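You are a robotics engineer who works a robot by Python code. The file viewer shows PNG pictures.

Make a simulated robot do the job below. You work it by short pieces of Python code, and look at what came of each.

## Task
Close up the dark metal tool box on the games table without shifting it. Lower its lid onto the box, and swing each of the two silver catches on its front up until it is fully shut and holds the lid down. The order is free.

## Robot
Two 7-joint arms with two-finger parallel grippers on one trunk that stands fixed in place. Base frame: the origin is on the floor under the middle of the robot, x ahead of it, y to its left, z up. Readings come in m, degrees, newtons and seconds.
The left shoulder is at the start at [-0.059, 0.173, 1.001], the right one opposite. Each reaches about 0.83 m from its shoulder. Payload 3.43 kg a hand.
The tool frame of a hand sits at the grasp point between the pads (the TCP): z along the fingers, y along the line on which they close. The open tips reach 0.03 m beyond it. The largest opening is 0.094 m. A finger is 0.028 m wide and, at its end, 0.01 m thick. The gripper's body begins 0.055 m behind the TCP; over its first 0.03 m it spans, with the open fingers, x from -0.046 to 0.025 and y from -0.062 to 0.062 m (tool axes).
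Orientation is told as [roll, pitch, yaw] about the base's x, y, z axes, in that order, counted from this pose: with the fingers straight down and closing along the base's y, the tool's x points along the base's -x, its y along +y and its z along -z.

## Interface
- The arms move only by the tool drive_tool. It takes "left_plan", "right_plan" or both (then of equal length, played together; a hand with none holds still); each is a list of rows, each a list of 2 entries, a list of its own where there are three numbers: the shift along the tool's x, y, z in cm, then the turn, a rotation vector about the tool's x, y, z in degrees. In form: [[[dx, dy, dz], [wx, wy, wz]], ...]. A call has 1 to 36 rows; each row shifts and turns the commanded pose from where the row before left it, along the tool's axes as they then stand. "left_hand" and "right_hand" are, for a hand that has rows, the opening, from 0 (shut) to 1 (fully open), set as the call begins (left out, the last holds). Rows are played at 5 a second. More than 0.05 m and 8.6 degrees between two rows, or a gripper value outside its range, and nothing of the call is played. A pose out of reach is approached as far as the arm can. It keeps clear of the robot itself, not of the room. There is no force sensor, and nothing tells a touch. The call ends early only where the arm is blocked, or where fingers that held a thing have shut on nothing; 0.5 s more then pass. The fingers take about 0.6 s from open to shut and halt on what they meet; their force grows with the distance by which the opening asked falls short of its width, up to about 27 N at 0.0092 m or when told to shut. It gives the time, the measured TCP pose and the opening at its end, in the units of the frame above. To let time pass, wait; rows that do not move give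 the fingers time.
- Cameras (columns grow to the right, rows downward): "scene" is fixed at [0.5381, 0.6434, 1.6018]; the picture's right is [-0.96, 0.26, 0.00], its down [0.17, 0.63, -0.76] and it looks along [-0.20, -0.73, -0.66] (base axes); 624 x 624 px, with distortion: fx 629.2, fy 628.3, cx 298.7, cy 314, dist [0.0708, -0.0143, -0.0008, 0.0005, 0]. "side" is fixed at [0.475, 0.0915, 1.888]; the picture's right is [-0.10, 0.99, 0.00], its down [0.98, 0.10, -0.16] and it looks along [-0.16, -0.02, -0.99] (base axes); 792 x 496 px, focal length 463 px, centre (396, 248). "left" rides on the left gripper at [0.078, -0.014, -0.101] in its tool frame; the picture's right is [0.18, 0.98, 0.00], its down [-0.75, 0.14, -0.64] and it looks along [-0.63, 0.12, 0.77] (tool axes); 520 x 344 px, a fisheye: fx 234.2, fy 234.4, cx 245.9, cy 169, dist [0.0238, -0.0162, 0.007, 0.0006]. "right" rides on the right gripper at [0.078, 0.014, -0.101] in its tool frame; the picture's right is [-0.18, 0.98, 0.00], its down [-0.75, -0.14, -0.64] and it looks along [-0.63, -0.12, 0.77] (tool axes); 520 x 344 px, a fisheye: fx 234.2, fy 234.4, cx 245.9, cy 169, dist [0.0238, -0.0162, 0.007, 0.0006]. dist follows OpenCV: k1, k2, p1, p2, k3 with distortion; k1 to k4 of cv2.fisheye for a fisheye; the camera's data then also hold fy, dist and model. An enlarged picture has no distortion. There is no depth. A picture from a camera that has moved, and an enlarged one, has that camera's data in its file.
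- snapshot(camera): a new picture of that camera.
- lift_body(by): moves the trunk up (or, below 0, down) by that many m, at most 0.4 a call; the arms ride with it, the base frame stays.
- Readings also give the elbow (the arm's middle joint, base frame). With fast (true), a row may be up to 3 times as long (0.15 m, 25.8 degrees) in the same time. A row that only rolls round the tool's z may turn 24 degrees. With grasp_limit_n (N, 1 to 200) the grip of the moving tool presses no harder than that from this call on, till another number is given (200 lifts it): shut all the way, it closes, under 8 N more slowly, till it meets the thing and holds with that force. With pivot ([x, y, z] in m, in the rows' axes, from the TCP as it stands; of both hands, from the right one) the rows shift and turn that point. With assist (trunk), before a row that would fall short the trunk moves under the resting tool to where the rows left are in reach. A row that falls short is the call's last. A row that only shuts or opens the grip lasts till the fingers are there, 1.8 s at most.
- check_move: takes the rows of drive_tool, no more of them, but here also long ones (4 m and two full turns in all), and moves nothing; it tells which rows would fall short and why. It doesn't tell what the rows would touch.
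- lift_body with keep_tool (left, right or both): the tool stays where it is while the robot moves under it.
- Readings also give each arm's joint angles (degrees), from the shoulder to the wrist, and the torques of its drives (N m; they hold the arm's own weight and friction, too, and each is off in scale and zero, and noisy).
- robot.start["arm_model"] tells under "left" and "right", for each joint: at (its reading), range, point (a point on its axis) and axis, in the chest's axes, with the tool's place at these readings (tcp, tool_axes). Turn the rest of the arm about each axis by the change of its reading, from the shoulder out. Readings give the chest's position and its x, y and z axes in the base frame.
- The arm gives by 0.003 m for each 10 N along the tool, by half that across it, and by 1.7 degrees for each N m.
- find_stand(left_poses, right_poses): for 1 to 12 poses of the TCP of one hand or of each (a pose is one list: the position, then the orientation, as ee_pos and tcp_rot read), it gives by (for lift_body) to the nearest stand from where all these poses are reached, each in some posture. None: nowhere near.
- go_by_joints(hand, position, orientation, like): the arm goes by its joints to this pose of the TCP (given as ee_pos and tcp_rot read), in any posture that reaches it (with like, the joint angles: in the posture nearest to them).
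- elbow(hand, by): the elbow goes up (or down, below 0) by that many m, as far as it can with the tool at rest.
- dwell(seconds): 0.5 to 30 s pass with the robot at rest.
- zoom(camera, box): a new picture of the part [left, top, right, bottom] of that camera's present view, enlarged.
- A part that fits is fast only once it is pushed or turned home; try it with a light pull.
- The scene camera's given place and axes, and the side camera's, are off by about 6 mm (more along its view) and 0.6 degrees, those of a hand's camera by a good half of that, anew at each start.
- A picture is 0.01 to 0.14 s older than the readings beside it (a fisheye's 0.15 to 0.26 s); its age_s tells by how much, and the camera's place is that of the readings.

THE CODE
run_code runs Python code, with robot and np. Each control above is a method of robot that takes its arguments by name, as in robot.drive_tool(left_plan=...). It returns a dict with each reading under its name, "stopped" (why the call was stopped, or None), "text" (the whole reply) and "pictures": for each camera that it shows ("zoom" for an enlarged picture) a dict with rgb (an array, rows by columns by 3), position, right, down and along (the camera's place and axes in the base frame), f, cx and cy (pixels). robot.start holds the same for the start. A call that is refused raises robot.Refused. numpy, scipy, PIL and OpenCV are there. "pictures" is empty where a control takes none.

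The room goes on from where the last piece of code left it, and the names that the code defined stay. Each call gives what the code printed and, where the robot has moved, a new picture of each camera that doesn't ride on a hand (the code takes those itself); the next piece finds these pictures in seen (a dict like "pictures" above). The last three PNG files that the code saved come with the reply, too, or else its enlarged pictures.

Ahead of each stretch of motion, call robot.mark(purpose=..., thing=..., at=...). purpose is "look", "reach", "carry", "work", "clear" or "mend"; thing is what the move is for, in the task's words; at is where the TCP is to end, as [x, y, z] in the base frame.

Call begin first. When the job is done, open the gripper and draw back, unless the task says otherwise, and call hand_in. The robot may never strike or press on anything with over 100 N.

Request:
begin()

```text
The code runs in /workdir/runs/start0.
clock: 0.0
left_ee_pos: [0.3213, 0.1698, 1.1941]
left_tcp_rot: [0.0, -0.1, 0.1]
left_gripper_width: 0.094
left_joint angles: [-24.1, 7.0, 2.7, 69.2, -22.7, 104.1, 19.8]
left_joint torques: [-2.55, -6.06, 3.32, -5.49, -0.02, 0.02, 0.02]
left_elbow: [0.0517, 0.2506, 1.2961]
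right_ee_pos: [0.2878, -0.0786, 1.2347]
right_tcp_rot: [0.0, -0.1, -0.1]
right_gripper_width: 0.0939
right_joint angles: [-42.5, 11.7, 0.1, 62.7, -22.0, 111.6, 34.0]
right_joint torques: [-2.99, -7.66, 1.88, -4.87, -0.04, -0.02, 0.08]
right_elbow: [0.0595, -0.2155, 1.2972]
trunk travel left (down, up): [-0.278, 0.058]
chest position: [-0.0872, 0.0009, 1.0049]
chest axes: [[0.9894, 0.0, -0.145], [0.0, 1.0, 0.0], [0.145, 0.0, 0.9894]]
at 0 s; pictures: scene, side
```

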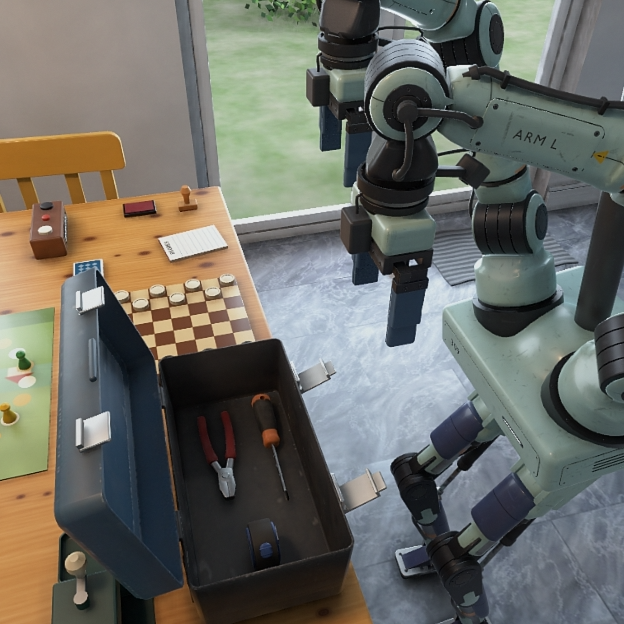

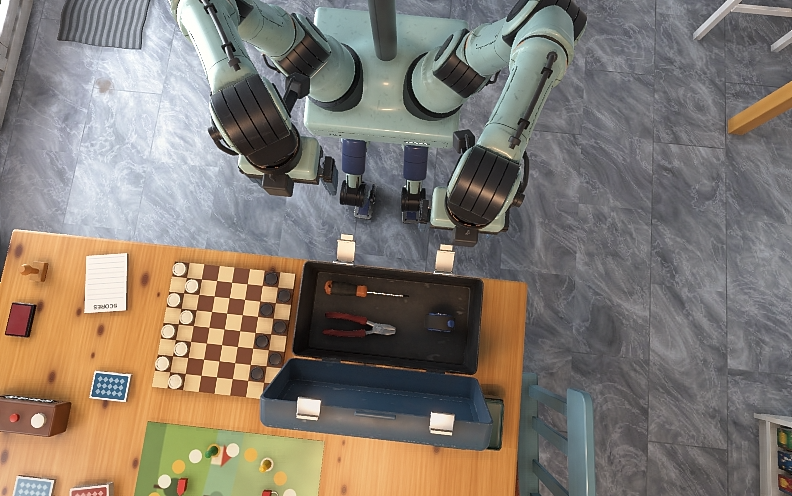

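```python
print(robot.start.keys())
print(robot.start['text'])
print(robot.start['arm_model'])
for k,v in robot.start['pictures'].items():
    print(k,{a:b for a,b in v.items() if a!='rgb'})
z1=robot.zoom(camera='scene',box=[270,330,420,550])
z2=robot.zoom(camera='side',box=[310,215,490,305])
z3=robot.zoom(camera='scene',box=[20,250,230,500])
```

```text
dict_keys(['stopped', 'text', 'clock', 'left_ee_pos', 'left_tcp_rot', 'left_gripper_width', 'left_joint angles', 'left_joint torques', 'left_elbow', 'right_ee_pos', 'right_tcp_rot', 'right_gripper_width', 'right_joint angles', 'right_joint torques', 'right_elbow', 'trunk travel left (down, up)', 'chest position', 'chest axes', 'pictures', 'arm_model'])
clock: 0.0
left_ee_pos: [0.3213, 0.1698, 1.1941]
left_tcp_rot: [0.0, -0.1, 0.1]
left_gripper_width: 0.094
left_joint angles: [-24.1, 7.0, 2.7, 69.2, -22.7, 104.1, 19.8]
left_joint torques: [-2.55, -6.06, 3.32, -5.49, -0.02, 0.02, 0.02]
left_elbow: [0.0517, 0.2506, 1.2961]
right_ee_pos: [0.2878, -0.0786, 1.2347]
right_tcp_rot: [0.0, -0.1, -0.1]
right_gripper_width: 0.0939
right_joint angles: [-42.5, 11.7, 0.1, 62.7, -22.0, 111.6, 34.0]
right_joint torques: [-2.99, -7.66, 1.88, -4.87, -0.04, -0.02, 0.08]
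right_elbow: [0.0595, -0.2155, 1.2972]
trunk travel left (down, up): [-0.278, 0.058]
chest position: [-0.0872, 0.0009, 1.0049]
chest axes: [[0.9894, 0.0, -0.145], [0.0, 1.0, 0.0], [0.145, 0.0, 0.9894]]
{'left': {'at': [-24.05, 7.02, 2.73, 69.21, -22.66, 104.09, 19.76], 'range': [[-129.0, 129.0], [-84.0, 118.0], [-147.0, 147.0], [2.0, 147.0], [-164.0, 164.0], [-115.0, 115.0], [-172.0, 172.0]], 'point': [[0.03, 0.1192, -0.1485], [0.03, 0.1734, 0.0], [0.0408, 0.2018, 0.0918], [0.0974, 0.2517, 0.3075], [0.1726, 0.236, 0.374], [0.3482, 0.1696, 0.4496], [0.3584, 0.1696, 0.3803]], 'axis': [[0.0, 0.3429, 0.9394], [0.4076, 0.8578, -0.3131], [-0.1116, -0.2935, -0.9494], [0.4503, 0.8367, -0.3116], [-0.8678, 0.328, -0.3733], [0.3346, 0.9411, 0.049], [-0.1451, 0.0, 0.9894]], 'slides': [False, False, False, False, False, False, False], 'tcp': [0.378, 0.1696, 0.2467], 'tool_axes': [[-0.9894, 0.0, -0.1451], [0.0001, 1.0, 0.0], [0.1451, 0.0, -0.9894]]}, 'right': {'at': [-42.48, 11.68, 0.06, 62.73, -22.0, 111.57, 33.96], 'range': [[-129.0, 129.0], [-84.0, 118.0], [-147.0, 147.0], [2.0, 147.0], [-164.0, 164.0], [-115.0, 115.0], [-172.0, 172.0]], 'point': [[0.03, -0.1192, -0.1485], [0.03, -0.1734, 0.0], [0.0444, -0.1935, 0.0935], [0.1037, -0.2158, 0.313], [0.1643, -0.1841, 0.3882], [0.3079, -0.0789, 0.4845], [0.3181, -0.0789, 0.4153]], 'axis': [[0.0, 0.3429, -0.9394], [-0.6754, 0.6928, 0.2529], [0.1493, -0.2074, 0.9668], [-0.6761, 0.6921, 0.2528], [0.7097, 0.5195, 0.4758], [-0.5527, 0.8294, -0.0812], [0.1454, 0.0, -0.9894]], 'slides': [False, False, False, False, False, False, False], 'tcp': [0.3377, -0.0789, 0.2817], 'tool_axes': [[-0.9894, 0.0, -0.1454], [0.0, 1.0, 0.0], [0.1454, 0.0, -0.9894]]}}
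scene {'position': array([0.5381, 0.6434, 1.6018]), 'right': array([-0.9648,  0.263 ,  0.    ]), 'down': array([ 0.1723,  0.6322, -0.7554]), 'along': array([-0.1987, -0.7288, -0.6553]), 'f': 629.2, 'cx': 298.7, 'cy': 314.0, 'fy': 628.3, 'dist': array([ 0.0708, -0.0143, -0.0008,  0.0005,  0.    ]), 'model': 'radial', 'age_s': 0.081}
right {'position': array([ 0.21  , -0.0639,  1.3361]), 'right': array([1.838e-01, 9.830e-01, 7.000e-04]), 'down': array([ 0.7524, -0.1412,  0.6434]), 'along': array([ 0.6326, -0.1178, -0.7655]), 'f': 234.2, 'cx': 245.9, 'cy': 169.0, 'fy': 234.4, 'dist': array([ 0.0238, -0.0162,  0.007 ,  0.0006]), 'model': 'fisheye', 'age_s': 0.236}
left {'position': array([0.2425, 0.1556, 1.2946]), 'right': array([-1.848e-01,  9.828e-01, -4.000e-04]), 'down': array([0.7545, 0.142 , 0.6407]), 'along': array([ 0.6298,  0.118 , -0.7677]), 'f': 234.2, 'cx': 245.9, 'cy': 169.0, 'fy': 234.4, 'dist': array([ 0.0238, -0.0162,  0.007 ,  0.0006]), 'model': 'fisheye', 'age_s': 0.22}
side {'position': array([0.475 , 0.0915, 1.888 ]), 'right': array([-0.1049,  0.9945,  0.    ]), 'down': array([ 0.9818,  0.1035, -0.1591]), 'along': array([-0.1582, -0.0167, -0.9873]), 'f': 463.1, 'cx': 396.0, 'cy': 248.0, 'age_s': 0.079}
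at 0 s; pictures: 002_zoom.png, 003_zoom.png, 004_zoom.png
```

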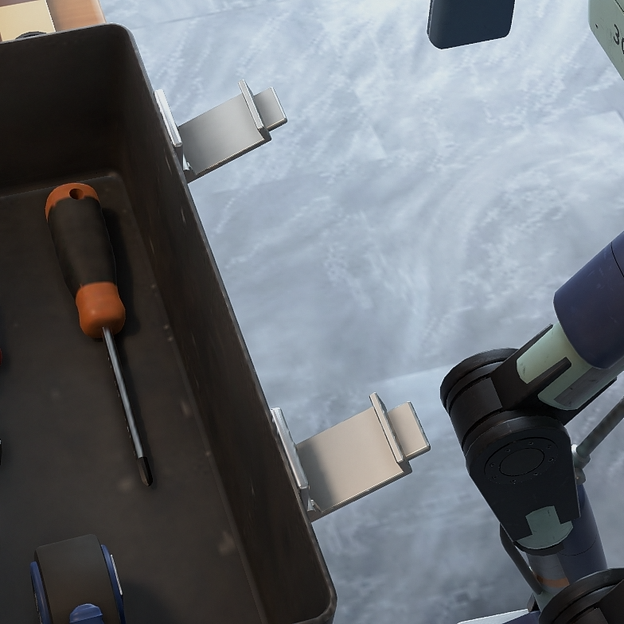

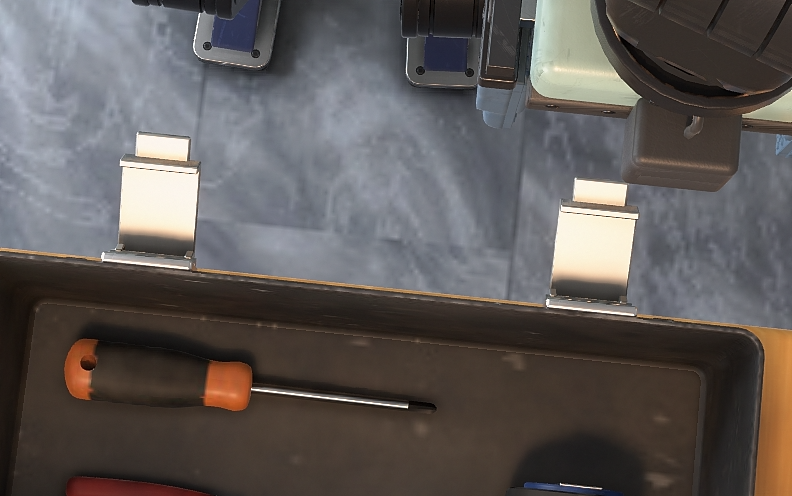

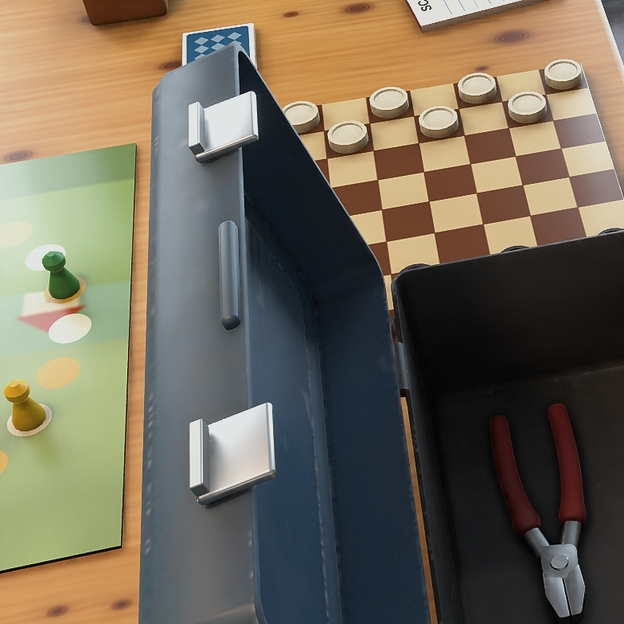

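```python
from PIL import Image
import cv2
sl=robot.snapshot(camera='left'); sr=robot.snapshot(camera='right')
Image.fromarray(sl['pictures']['left']['rgb']).resize((1040,688),Image.LANCZOS).save('l.png')
Image.fromarray(sr['pictures']['right']['rgb']).resize((1040,688),Image.LANCZOS).save('r.png')
z4=robot.zoom(camera='side',box=[245,325,515,470])
Image.fromarray(z4['pictures']['zoom']['rgb']).save('z4.png')
for z in (z1,z2,z3,z4): print({a:b for a,b in z['pictures']['zoom'].items() if a!='rgb'})
```

```text
{'position': array([0.5381, 0.6434, 1.6018]), 'right': array([-0.9648,  0.263 ,  0.    ]), 'down': array([ 0.1723,  0.6322, -0.7554]), 'along': array([-0.1987, -0.7288, -0.6553]), 'f': 1798.5, 'cx': 179.9, 'cy': -45.9, 'age_s': 0.081}
{'position': array([0.475 , 0.0915, 1.888 ]), 'right': array([-0.1049,  0.9945,  0.    ]), 'down': array([ 0.9818,  0.1035, -0.1591]), 'along': array([-0.1582, -0.0167, -0.9873]), 'f': 2037.6, 'cx': 378.4, 'cy': 195.2, 'age_s': 0.079}
{'position': array([0.5381, 0.6434, 1.6018]), 'right': array([-0.9648,  0.263 ,  0.    ]), 'down': array([ 0.1723,  0.6322, -0.7554]), 'along': array([-0.1987, -0.7288, -0.6553]), 'f': 1576.2, 'cx': 742.2, 'cy': 160.2, 'age_s': 0.081}
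{'position': array([0.475 , 0.0915, 1.888 ]), 'right': array([-0.1049,  0.9945,  0.    ]), 'down': array([ 0.9818,  0.1035, -0.1591]), 'along': array([-0.1582, -0.0167, -0.9873]), 'f': 1358.4, 'cx': 442.9, 'cy': -190.5, 'age_s': 0.079}
at 0 s; pictures: l.png, r.png, z4.png
```

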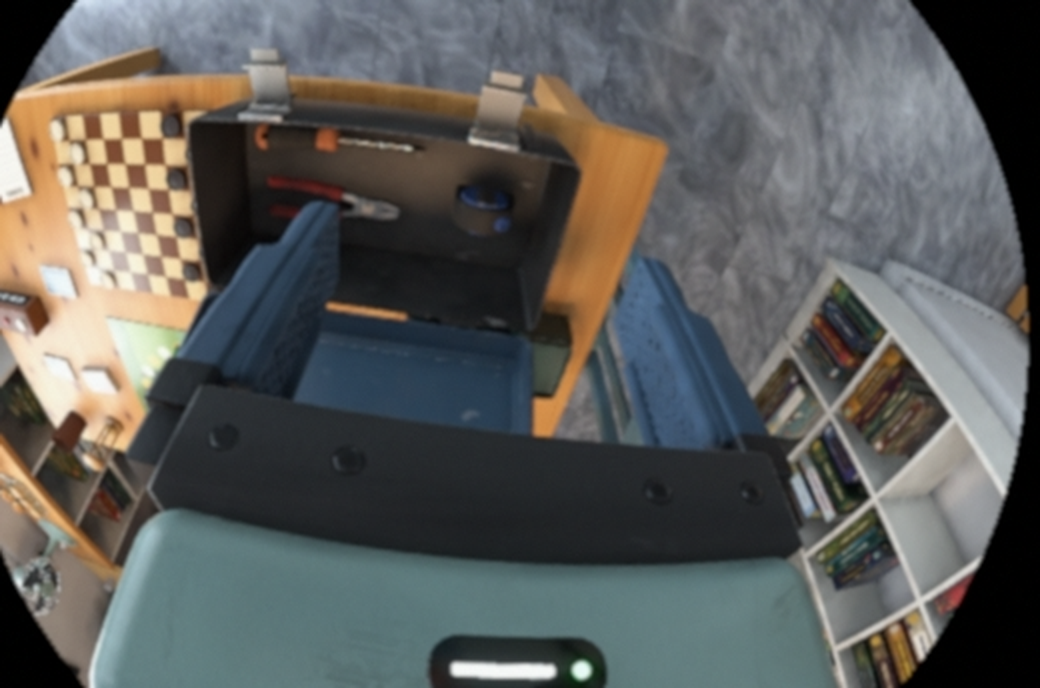

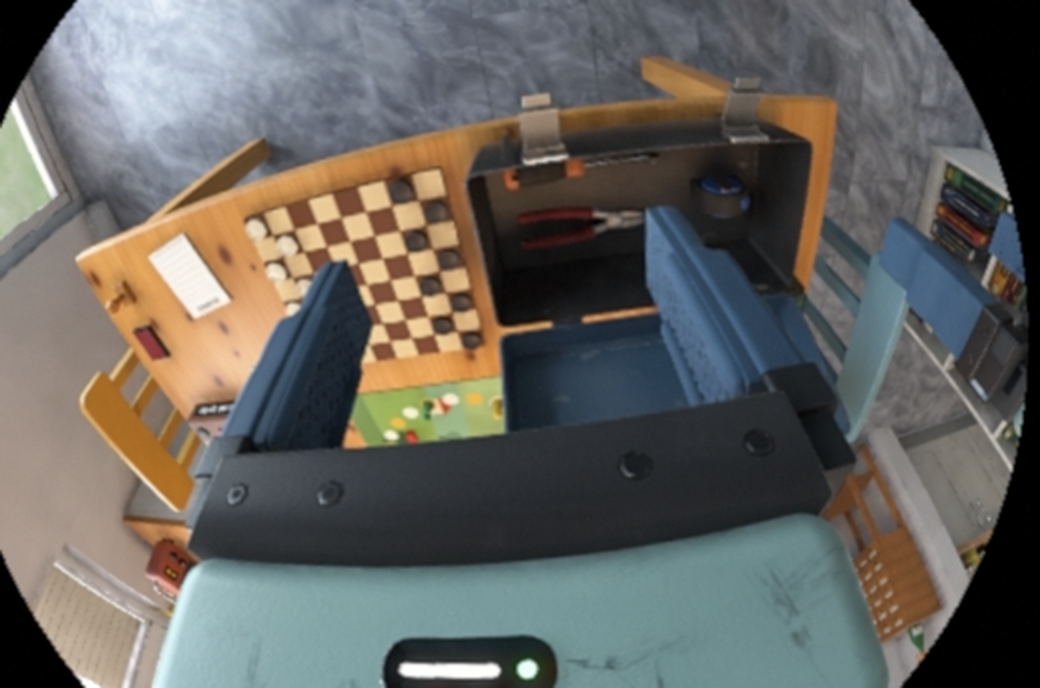

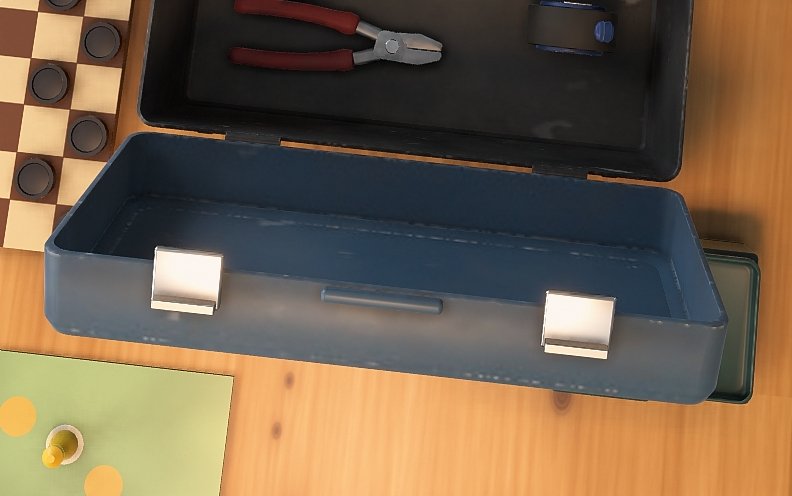

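```python
from scipy.spatial.transform import Rotation as Rot
from scipy.optimize import least_squares
def ray(p,u,v):
    fx=p['f']; fy=p.get('fy',fx)
    K=np.array([[fx,0,p['cx']],[0,fy,p['cy']],[0,0,1]],float)
    pt=np.array([[[u,v]]],float)
    m=p.get('model')
    if m=='fisheye': x,y=cv2.fisheye.undistortPoints(pt,K,np.array(p['dist'],float))[0,0]
    elif m=='radial': x,y=cv2.undistortPoints(pt,K,np.array(p['dist'],float))[0,0]
    else: x,y=(u-p['cx'])/fx,(v-p['cy'])/fy
    d=x*np.array(p['right'])+y*np.array(p['down'])+np.array(p['along'])
    return np.array(p['position'],float),d/np.linalg.norm(d)
def proj(p,X):
    X=np.atleast_2d(X)-np.array(p['position'])
    c=np.stack([X@p['right'],X@p['down'],X@p['along']],1)
    fx=p['f']; fy=p.get('fy',fx)
    K=np.array([[fx,0,p['cx']],[0,fy,p['cy']],[0,0,1]],float)
    m=p.get('model')
    if m=='fisheye': return cv2.fisheye.projectPoints(c[None].astype(float),np.zeros(3),np.zeros(3),K,np.array(p['dist'],float))[0][0]
    d=np.array(p['dist'],float) if m=='radial' else np.zeros(5)
    return cv2.projectPoints(c.astype(float),np.zeros(3),np.zeros(3),K,d)[0][:,0]
def tri(*obs):
    A=np.zeros((3,3));b=np.zeros(3);rs=[ray(*o) for o in obs]
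    for o,d in rs:
        M=np.eye(3)-np.outer(d,d);A+=M;b+=M@o
    X=np.linalg.solve(A,b)
    return X.round(4),[round(float(np.linalg.norm(np.cross(X-o,d))),4) for o,d in rs]
def onz(p,u,v,z):
    o,d=ray(p,u,v);return (o+d*(z-o[2])/d[2]).round(4)
def Z(cam,box,name=None):
    p=robot.zoom(camera=cam,box=box)['pictures']['zoom']
    if name: Image.fromarray(p['rgb']).save(name)
    return p
P1,P2,P3,P4=[z['pictures']['zoom'] for z in (z1,z2,z3,z4)]
L0=sl['pictures']['left'];R0=sr['pictures']['right']
A1=Z('scene',[320,445,400,525],'a1.png')
A2=Z('side',[415,235,475,285],'a2.png')
A3=Z('scene',[55,390,135,470],'a3.png')
```

```text
at 0 s; pictures: a1.png, a2.png, a3.png
```

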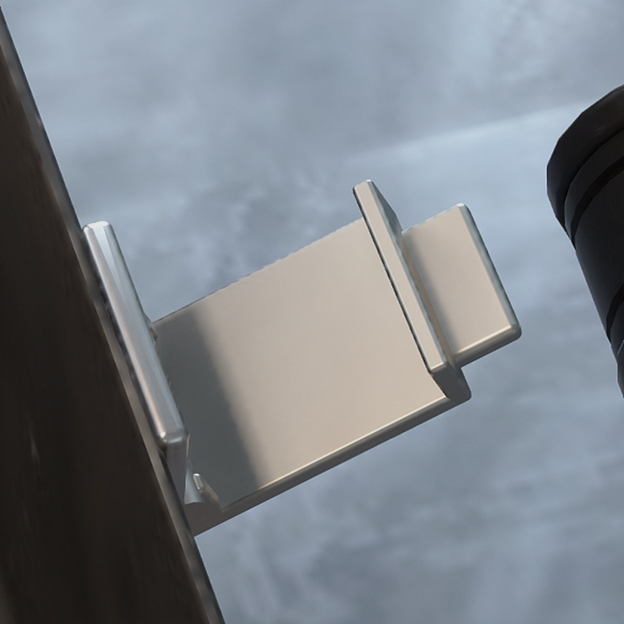

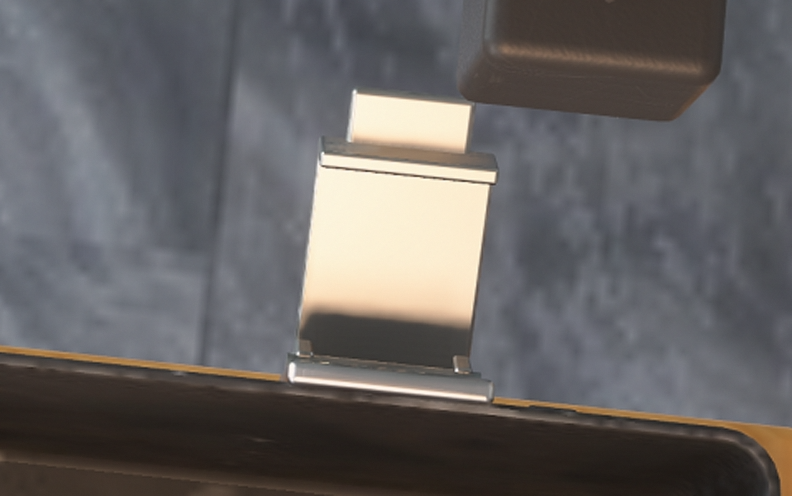

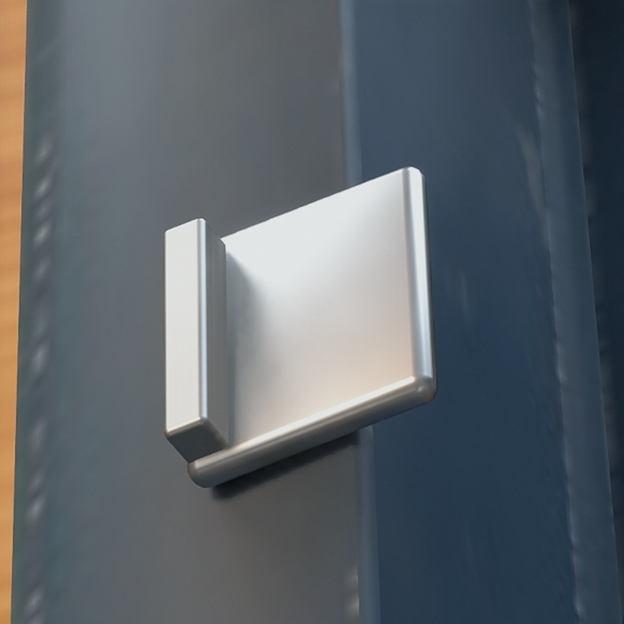

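```python
S0=robot.start['pictures']['scene'];D0=robot.start['pictures']['side']
F={
'Ltab-':[(A1,462,205),(A2,354,91),(L0,492/2,71/2),(R0,734/2,78/2)],
'Ltab+':[(A1,521,332),(A2,474,102),(L0,523/2,75/2),(R0,760/2,79/2)],
'Lhook-':[(A1,362,183),(A2,322,160)],
'Lhook+':[(A1,437,368),(A2,496,176)],
'Lbase-':[(A1,96,226),(A2,290,372),(L0,469/2,140/2),(R0,724/2,136/2)],
'Lbase+':[(A1,173,438),(A2,492,391),(L0,521/2,147/2),(R0,768/2,137/2)],
'Rtab-':[(P1,274,87),(P2,138,132),(L0,251/2,49/2),(R0,522/2,96/2)],
'Rtab+':[(P1,286,120),(P2,190,138),(L0,277/2,49/2),(R0,550/2,93/2)],
'Rhook-':[(P1,242,81),(P2,121,162)],
'Rhook+':[(P1,261,128),(P2,200,169)],
'Rbase-':[(P1,159,91),(P2,103,257),(L0,239/2,117/2),(R0,521/2,161/2)],
'Rbase+':[(P1,178,145),(P2,194,265),(L0,284/2,117/2),(R0,568/2,156/2)],
'Lkp-':[(P3,270,403),(P4,547,291)],
'Lkp+':[(P3,275,474),(P4,615,297)],
'Lkr-':[(P3,195,421),(P4,543,349)],
'Lkr+':[(P3,197,487),(P4,608,355)],
'Rkp-':[(P3,254,91),(P4,156,247)],
'Rkp+':[(P3,258,137),(P4,223,254)],
'Rkr-':[(P3,193,103),(P4,151,305)],
'Rkr+':[(P3,194,146),(P4,214,311)],
'bar-':[(P3,227,223),(P4,322,295)],
'bar+':[(P3,231,323),(P4,442,306)],
}
for k,o in F.items():
    print(k,tri(*o[:2]), tri(*o) if len(o)>2 else '', tri(*o[2:]) if len(o)>2 else '')
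B1=Z('scene',[140,320,380,624],'b1.png')
B2=Z('scene',[30,440,230,624],'b2.png')
B3=Z('side',[280,240,540,400],'b3.png')
```

```text
Ltab- (array([0.293 , 0.1728, 0.8641]), [0.0013, 0.0013]) (array([0.2966, 0.1708, 0.868 ]), [0.004, 0.0045, 0.005, 0.005]) (array([0.2975, 0.1653, 0.8797]), [0.0019, 0.0019])
Ltab+ (array([0.2925, 0.2   , 0.864 ]), [0.0012, 0.0012]) (array([0.2963, 0.1988, 0.8705]), [0.0045, 0.0037, 0.0061, 0.0062]) (array([0.2956, 0.1906, 0.8896]), [0.0029, 0.0029])
Lhook- (array([0.3101, 0.1668, 0.8687]), [0.0012, 0.0012])  
Lhook+ (array([0.3101, 0.2058, 0.8687]), [0.0016, 0.0016])  
Lbase- (array([0.3586, 0.1639, 0.8701]), [0.0012, 0.0012]) (array([0.3614, 0.1607, 0.8706]), [0.0034, 0.0051, 0.0042, 0.0042]) (array([0.3635, 0.157 , 0.8733]), [0.0005, 0.0005])
Lbase+ (array([0.3588, 0.2087, 0.8717]), [0.0016, 0.0016]) (array([0.3611, 0.2081, 0.8771]), [0.0031, 0.0033, 0.0041, 0.0048]) (array([0.3589, 0.2025, 0.89  ]), [0.0027, 0.0027])
Rtab- (array([ 0.2915, -0.052 ,  0.8619]), [0.0006, 0.0006]) (array([ 0.2958, -0.0507,  0.8715]), [0.0059, 0.0031, 0.0047, 0.0049]) (array([ 0.2967, -0.0511,  0.882 ]), [0.002, 0.002])
Rtab+ (array([ 0.2923, -0.0252,  0.8617]), [0.0011, 0.0011]) (array([ 0.2964, -0.024 ,  0.8713]), [0.0056, 0.0035, 0.0049, 0.0054]) (array([ 0.2969, -0.0245,  0.8834]), [0.0026, 0.0026])
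Rhook- (array([ 0.3087, -0.0582,  0.8653]), [0.0009, 0.0009])  
Rhook+ (array([ 0.3092, -0.0176,  0.8676]), [0.0016, 0.0016])  
Rbase- (array([ 0.358 , -0.0608,  0.8677]), [0.0005, 0.0005]) (array([ 0.3613, -0.061 ,  0.876 ]), [0.0062, 0.0033, 0.0047, 0.0052]) (array([ 0.3618, -0.0627,  0.8838]), [0.0019, 0.0019])
Rbase+ (array([ 0.3584, -0.0144,  0.8709]), [0.0014, 0.0014]) (array([ 0.3613, -0.0142,  0.8778]), [0.0044, 0.0035, 0.0036, 0.0063]) (array([ 0.3615, -0.0155,  0.8846]), [0.0039, 0.0039])
Lkp- (array([0.616 , 0.1657, 1.0826]), [0.0007, 0.0007])  
Lkp+ (array([0.6155, 0.2045, 1.0822]), [0.001, 0.001])  
Lkr- (array([0.6474, 0.1665, 1.0816]), [0.0005, 0.0005])  
Lkr+ (array([0.6467, 0.2032, 1.0827]), [0.0006, 0.0006])  
Rkp- (array([ 0.6154, -0.0589,  1.0803]), [0.0003, 0.0003])  
Rkp+ (array([ 0.6151, -0.0204,  1.0796]), [0.0001, 0.0001])  
Rkr- (array([ 0.647 , -0.0574,  1.08  ]), [0.0001, 0.0001])  
Rkr+ (array([ 0.6467, -0.0214,  1.0798]), [0.0003, 0.0003])  
bar- (array([0.6324, 0.0385, 1.0766]), [0.0004, 0.0004])  
bar+ (array([0.6317, 0.1074, 1.0767]), [0.0009, 0.0009])
at 0 s; pictures: b1.png, b2.png, b3.png
```

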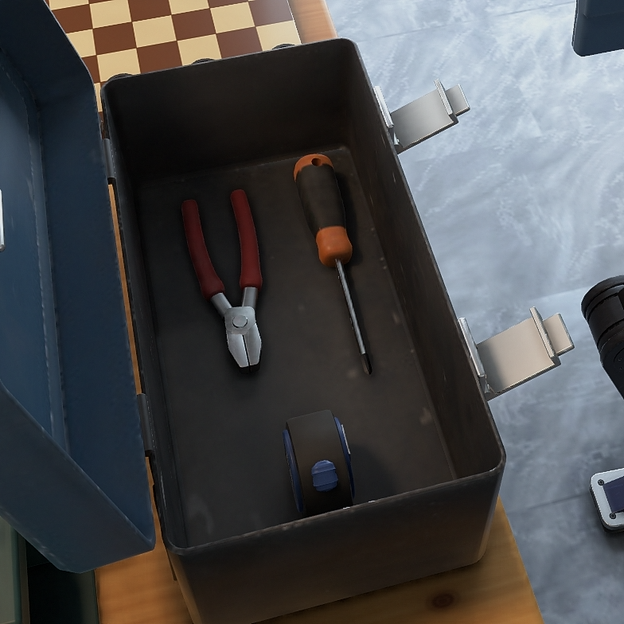

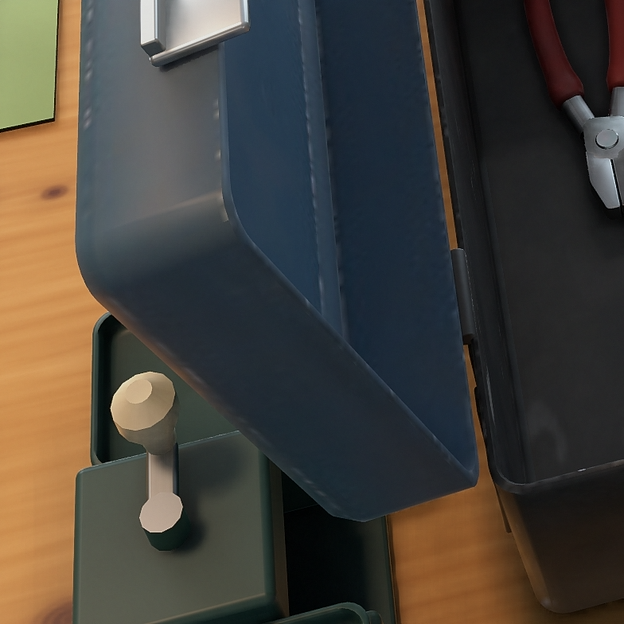

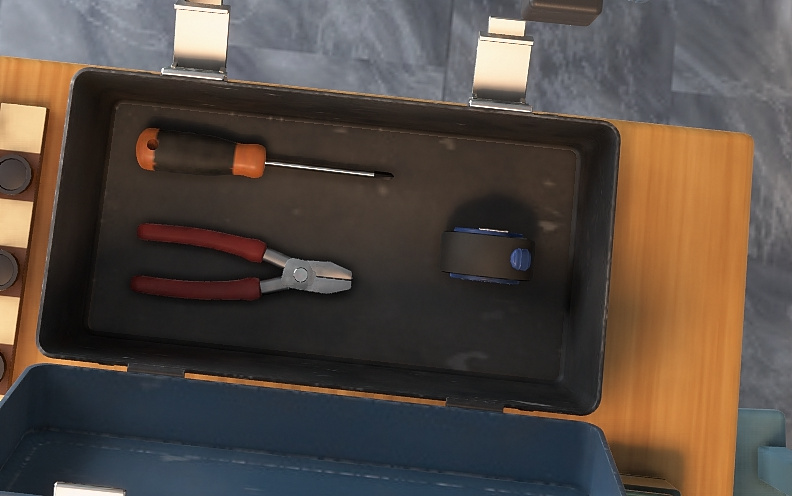

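```python
C1=Z('left',[100,10,300,110],'c1.png')
C2=Z('right',[230,20,420,120],'c2.png')
C3=Z('scene',[330,230,450,360],'c3.png')
for p in (C1,C2,C3): print({a:b for a,b in p.items() if a!='rgb'}, p['rgb'].shape)
```

```text
{'position': array([0.2425, 0.1556, 1.2946]), 'right': array([-1.848e-01,  9.828e-01, -4.000e-04]), 'down': array([0.7545, 0.142 , 0.6407]), 'along': array([ 0.6298,  0.118 , -0.7677]), 'f': 453.7, 'cx': 394.0, 'cy': 533.4, 'age_s': 0.22} (520, 520, 3)
{'position': array([ 0.21  , -0.0639,  1.3361]), 'right': array([1.838e-01, 9.830e-01, 7.000e-04]), 'down': array([ 0.7524, -0.1412,  0.6434]), 'along': array([ 0.6326, -0.1178, -0.7655]), 'f': 442.9, 'cx': 34.5, 'cy': 514.4, 'age_s': 0.236} (520, 520, 3)
{'position': array([0.5381, 0.6434, 1.6018]), 'right': array([-0.9648,  0.263 ,  0.    ]), 'down': array([ 0.1723,  0.6322, -0.7554]), 'along': array([-0.1987, -0.7288, -0.6553]), 'f': 3019.9, 'cx': -124.5, 'cy': 402.8, 'age_s': 0.081} (624, 624, 3)
at 0 s; pictures: c1.png, c2.png, c3.png
```

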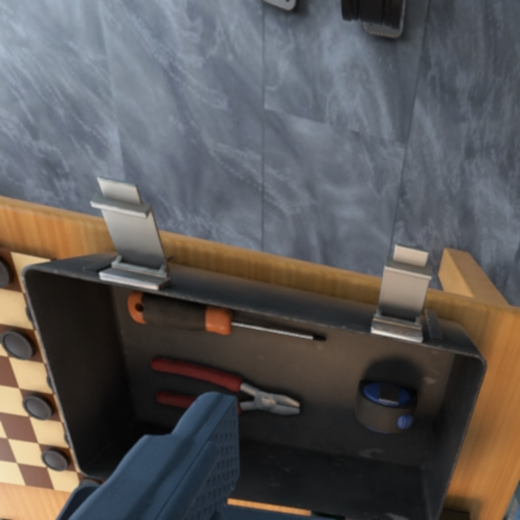

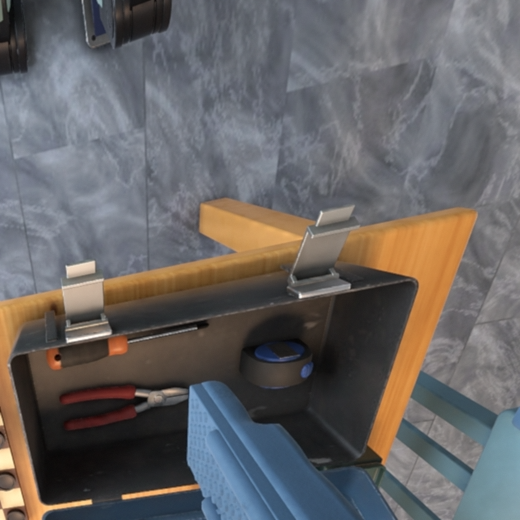

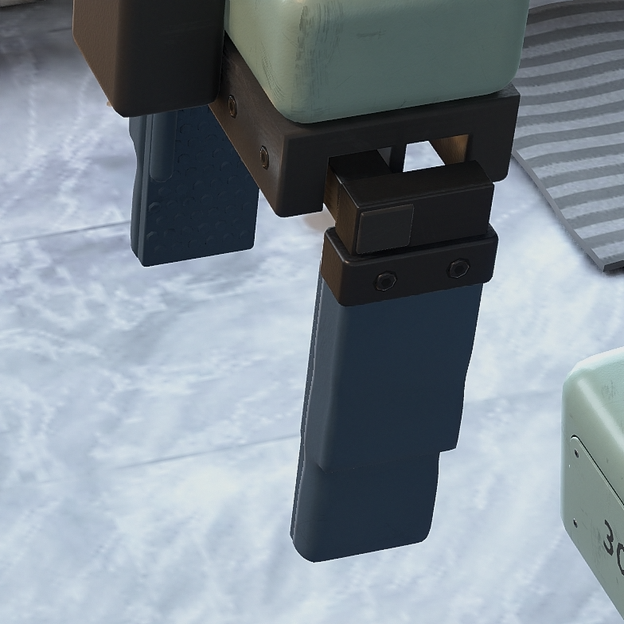

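```python
RB=np.diag([-1.,1,-1])
def Rof(rpy): return Rot.from_euler('xyz',rpy,degrees=True).as_matrix()@RB
def rpyof(R): return Rot.from_matrix(R@RB.T).as_euler('xyz',degrees=True)
def pose(r,h): return np.array(r[h+'_ee_pos']),Rof(r[h+'_tcp_rot'])
def tips(r,h):
    p,R=pose(r,h);w=r[h+'_gripper_width']/2
    return np.array([p+R@np.array([sx*.014,sy*(w+t),.03]) for sy in(-1,1) for t in (0,.01) for sx in(-1,1)])
def over(p,X,name=None,s=1,col=(255,0,0),im=None):
    if im is None: im=cv2.resize(p['rgb'],None,fx=s,fy=s,interpolation=cv2.INTER_CUBIC)
    for u,v in proj(p,X):
        if abs(u)<5000 and abs(v)<5000: cv2.circle(im,(int(round(u*s)),int(round(v*s))),2,col,-1)
    if name: Image.fromarray(im).save(name)
    return im
st=robot.start
C4=Z('scene',[295,95,395,195])
a=over(C3,tips(st,'left'));b=over(C4,tips(st,'right'))
Image.fromarray(np.hstack([a,b])).save('o1.png')
print(proj(C3,tips(st,'left')).round(),proj(C4,tips(st,'right')).round())
ims=[];HZ=[]
for h,bx in (('left',[130,80,190,140]),('left',[295,105,355,165]),('right',[140,110,200,170]),('right',[305,85,365,145])):
    p=Z(h,bx);HZ.append(p);ims.append(over(p,tips(st,h)));print(h,proj(p,tips(st,h)).round().tolist())
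Image.fromarray(np.vstack([np.hstack(ims[:2]),np.hstack(ims[2:])])).save('o2.png')
C5=Z('side',[240,120,520,260]);over(C5,np.vstack([tips(st,'left'),tips(st,'right')]),'o3.png',s=1.5)
```

```text
[[126. 260.]
 [239. 241.]
 [112. 235.]
 [224. 216.]
 [271. 526.]
 [394. 502.]
 [288. 558.]
 [412. 533.]] [[140. 333.]
 [262. 318.]
 [128. 313.]
 [248. 299.]
 [271. 538.]
 [402. 520.]
 [287. 562.]
 [419. 544.]]
left [[399.0, 523.0], [394.0, 250.0], [292.0, 507.0], [272.0, 229.0], [1334.0, 665.0], [1440.0, 428.0], [1427.0, 679.0], [1542.0, 446.0]]
left [[-919.0, 333.0], [-925.0, 40.0], [-1033.0, 315.0], [-1054.0, 18.0], [81.0, 484.0], [194.0, 231.0], [180.0, 499.0], [304.0, 250.0]]
right [[404.0, 426.0], [288.0, 167.0], [304.0, 442.0], [177.0, 186.0], [1420.0, 272.0], [1426.0, -28.0], [1537.0, 254.0], [1558.0, -50.0]]
right [[-842.0, 608.0], [-948.0, 371.0], [-934.0, 622.0], [-1050.0, 388.0], [88.0, 467.0], [93.0, 193.0], [195.0, 451.0], [214.0, 172.0]]
at 0 s; pictures: o1.png, o2.png, o3.png
```

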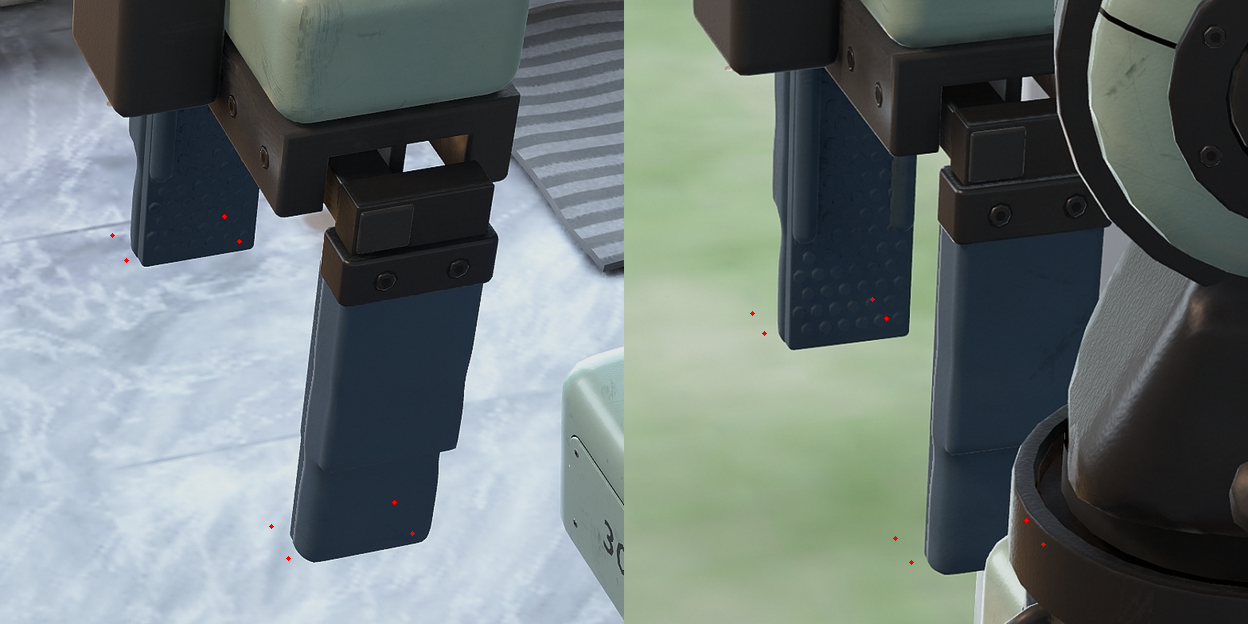

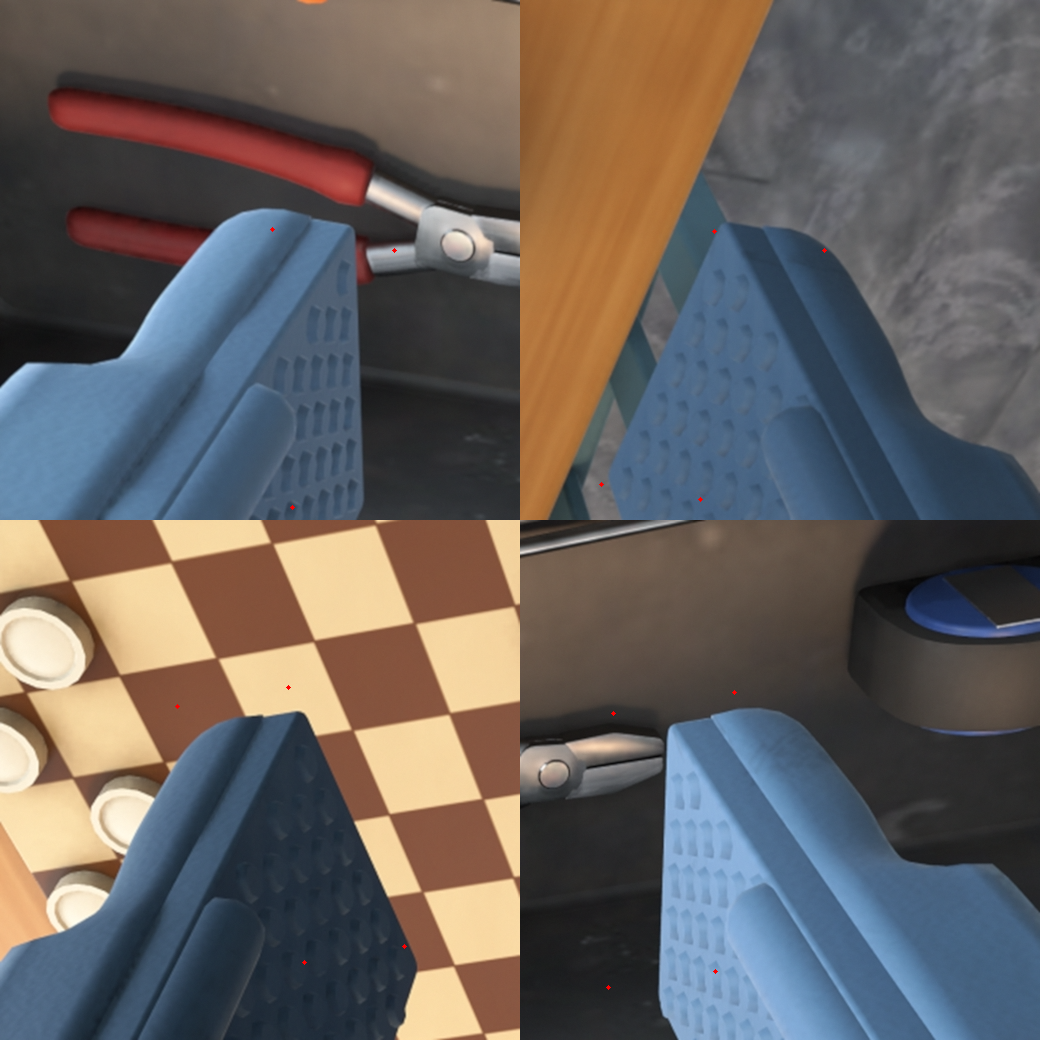

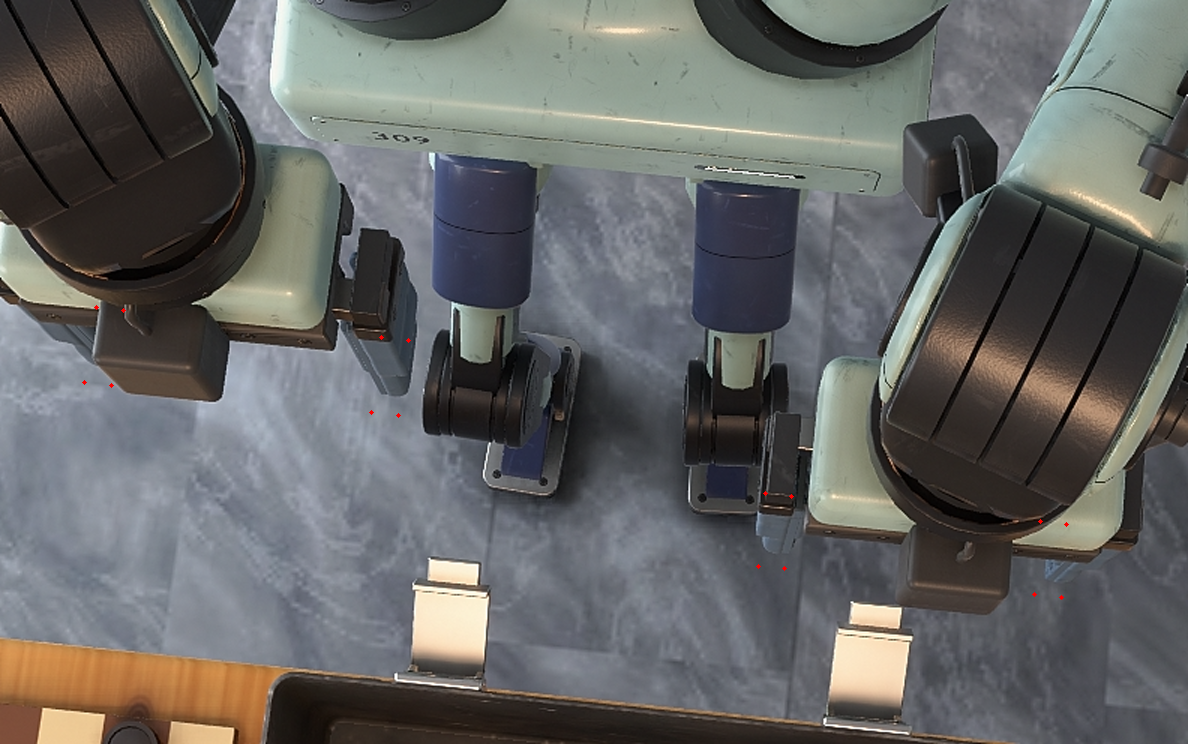

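```python
K1=Z('side',[140,250,305,405]);K2=Z('scene',[110,255,260,385]);K3=Z('right',[115,75,255,195]);K4=Z('left',[25,45,110,155])
Image.fromarray(K1['rgb']).save('k1.png');Image.fromarray(K2['rgb']).save('k2.png')
Image.fromarray(np.hstack([K3['rgb'],K4['rgb']])).save('k3.png')
```

```text
at 0 s; pictures: k1.png, k2.png, k3.png
```

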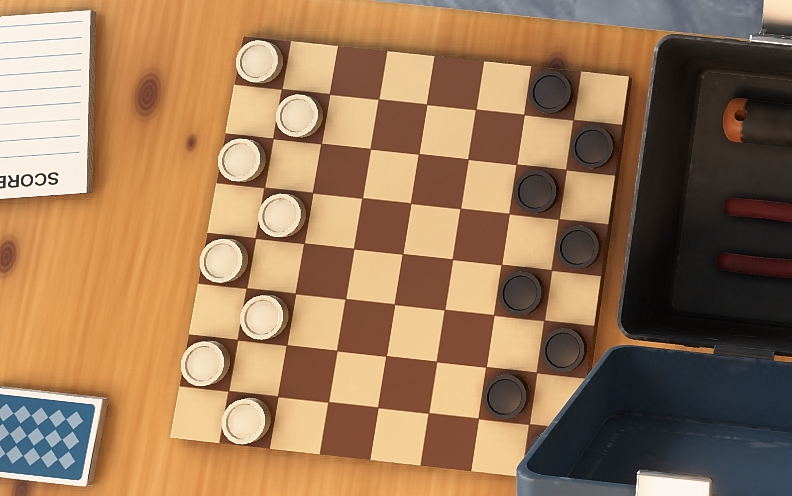

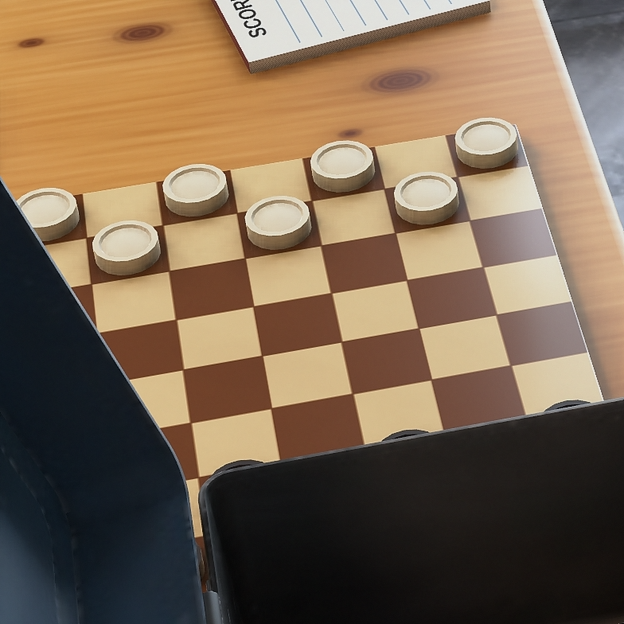

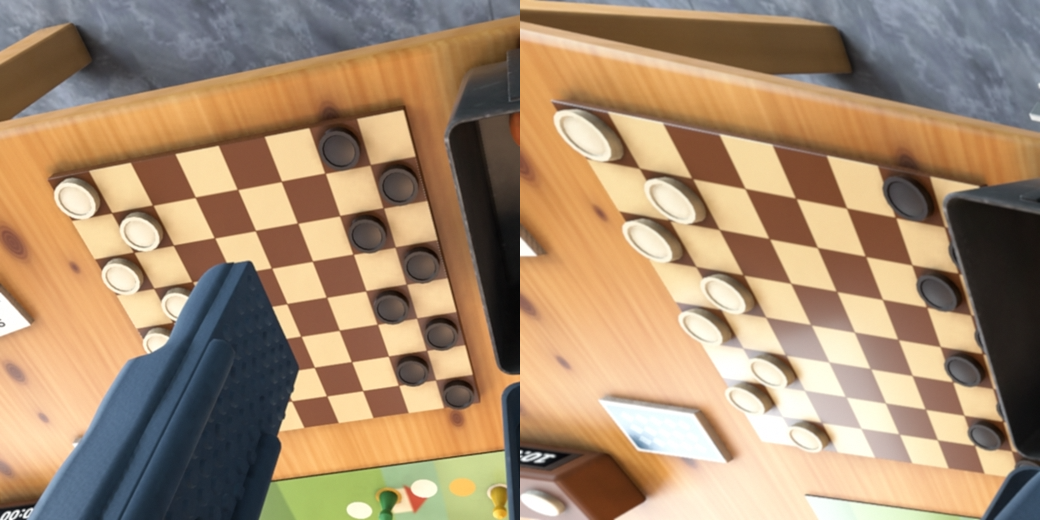

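```python
def sub(p,uv,w=5):
    g=cv2.cvtColor(p['rgb'],cv2.COLOR_RGB2GRAY)
    c=np.array(uv,np.float32).reshape(-1,1,2).copy()
    return cv2.cornerSubPix(g,c,(w,w),(-1,-1),(3,50,.01))[:,0]
def grid(p,seed,ijs):
    ij=np.array(list(seed.keys()),np.float32);uv=sub(p,list(seed.values()))
    H,_=cv2.findHomography(ij,uv)
    q=np.array(ijs,np.float32)
    for _ in range(3):
        pr=cv2.perspectiveTransform(q[None],H)[0];uv=sub(p,pr,6)
        H,m=cv2.findHomography(q,uv,cv2.RANSAC,1.0)
    m=m[:,0]>0
    im=p['rgb'].copy()
    for (i,j),(u,v) in zip(q[m],uv[m]): cv2.putText(im,'%d%d'%(i,j),(int(u),int(v)),0,.35,(0,0,255));cv2.circle(im,(int(u),int(v)),2,(255,0,0),-1)
    return {(int(i),int(j)):x for (i,j),x in zip(q[m],uv[m])},im
allij=[(i,j) for i in range(1,8) for j in range(3,6)]
g1,i1=grid(K1,{(1,2):(330,95),(1,6):(524,115),(7,2):(277,396),(7,6):(478,419)},allij)
g2,i2=grid(K2,{(1,2):(471,221),(1,5):(512,366),(5,2):(169,270),(5,5):(191,423)},[a for a in allij if a[0]<=5])
g3,i3=grid(K3,{(1,3):(196,198),(1,6):(327,173),(7,6):(364,392),(2,3):(216,238),(5,5):(299,337)},[(1,3),(1,4),(1,5),(2,3),(2,4),(2,5),(3,4),(3,5),(4,5),(5,5),(6,5),(7,5),(4,4)])
g4,i4=grid(K4,{(1,3):(225,189),(1,5):(325,216),(3,3):(267,283),(3,5):(359,304)},allij)
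Image.fromarray(np.hstack([i3,i4])).save('k3.png');Image.fromarray(i1).save('k1.png');Image.fromarray(i2).save('k2.png')
print([len(g) for g in (g1,g2,g3,g4)])
```

```text
[21, 15, 9, 21]
at 0 s; pictures: k3.png, k1.png, k2.png
```

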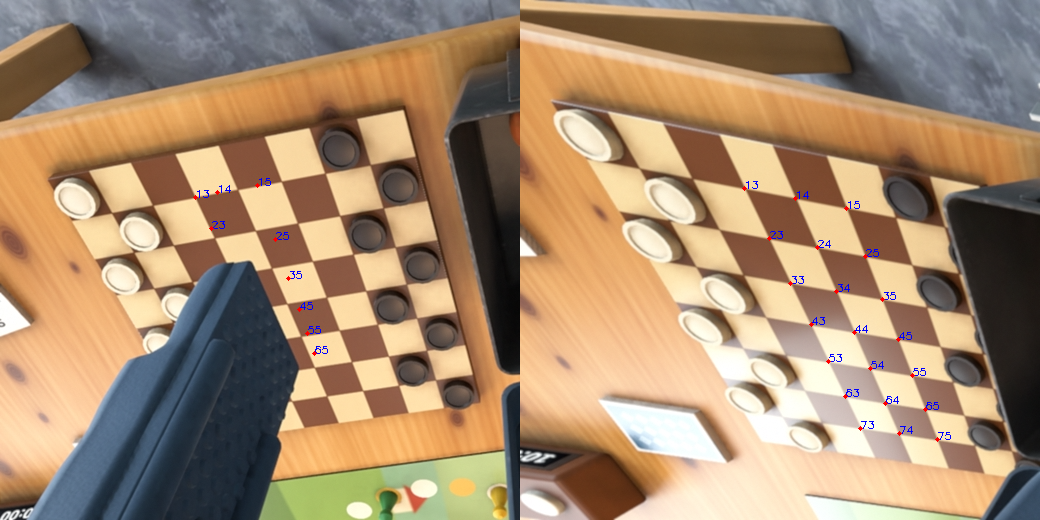

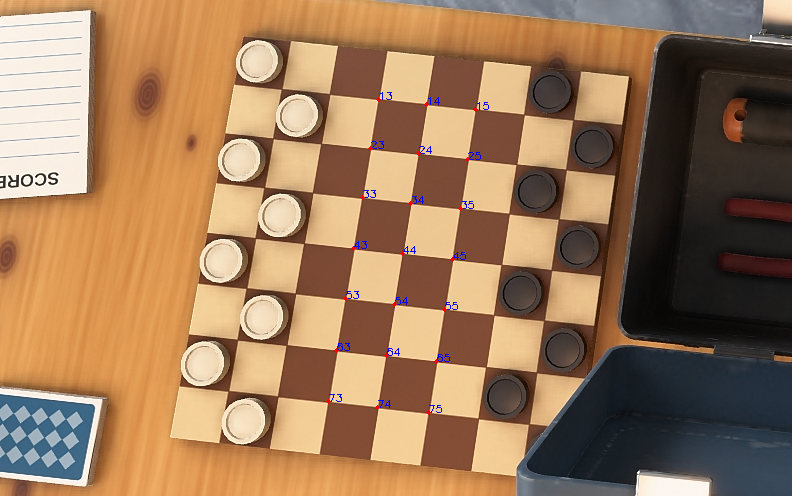

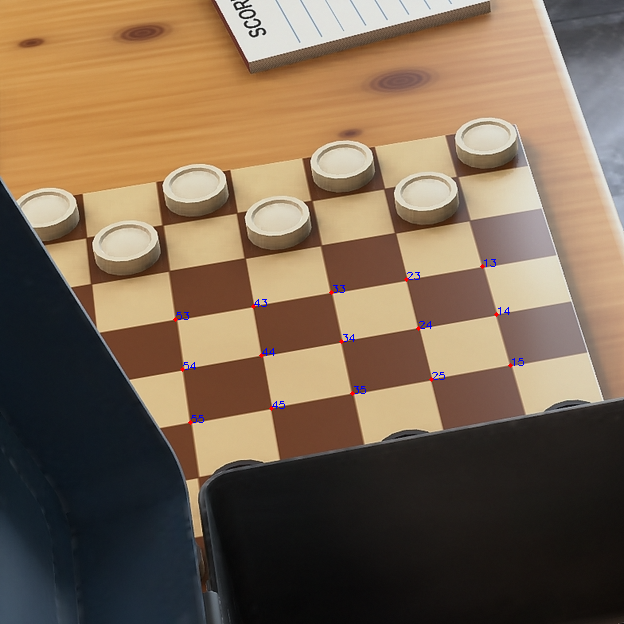

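```python
g3,i3=grid(K3,{(1,3):(196,198),(1,5):(283,181),(7,5):(364,392),(2,3):(216,238),(5,4):(299,337)},[(1,3),(1,4),(1,5),(2,3),(2,4),(2,5),(3,4),(3,5),(4,5),(5,5),(6,5),(7,5),(4,4),(6,4),(7,4)])
print(len(g3))
E1=Z('left',[110,18,160,68]);E2=Z('left',[224,30,274,80]);E3=Z('right',[246,40,296,90]);E4=Z('right',[347,30,397,80])
Image.fromarray(np.vstack([np.hstack([E1['rgb'],E2['rgb']]),np.hstack([E3['rgb'],E4['rgb']])])).save('e.png')
A4=Z('scene',[275,345,345,415],'a4.png');A5=Z('side',[316,225,376,275],'a5.png')
```

```text
15
at 0 s; pictures: e.png, a4.png, a5.png
```

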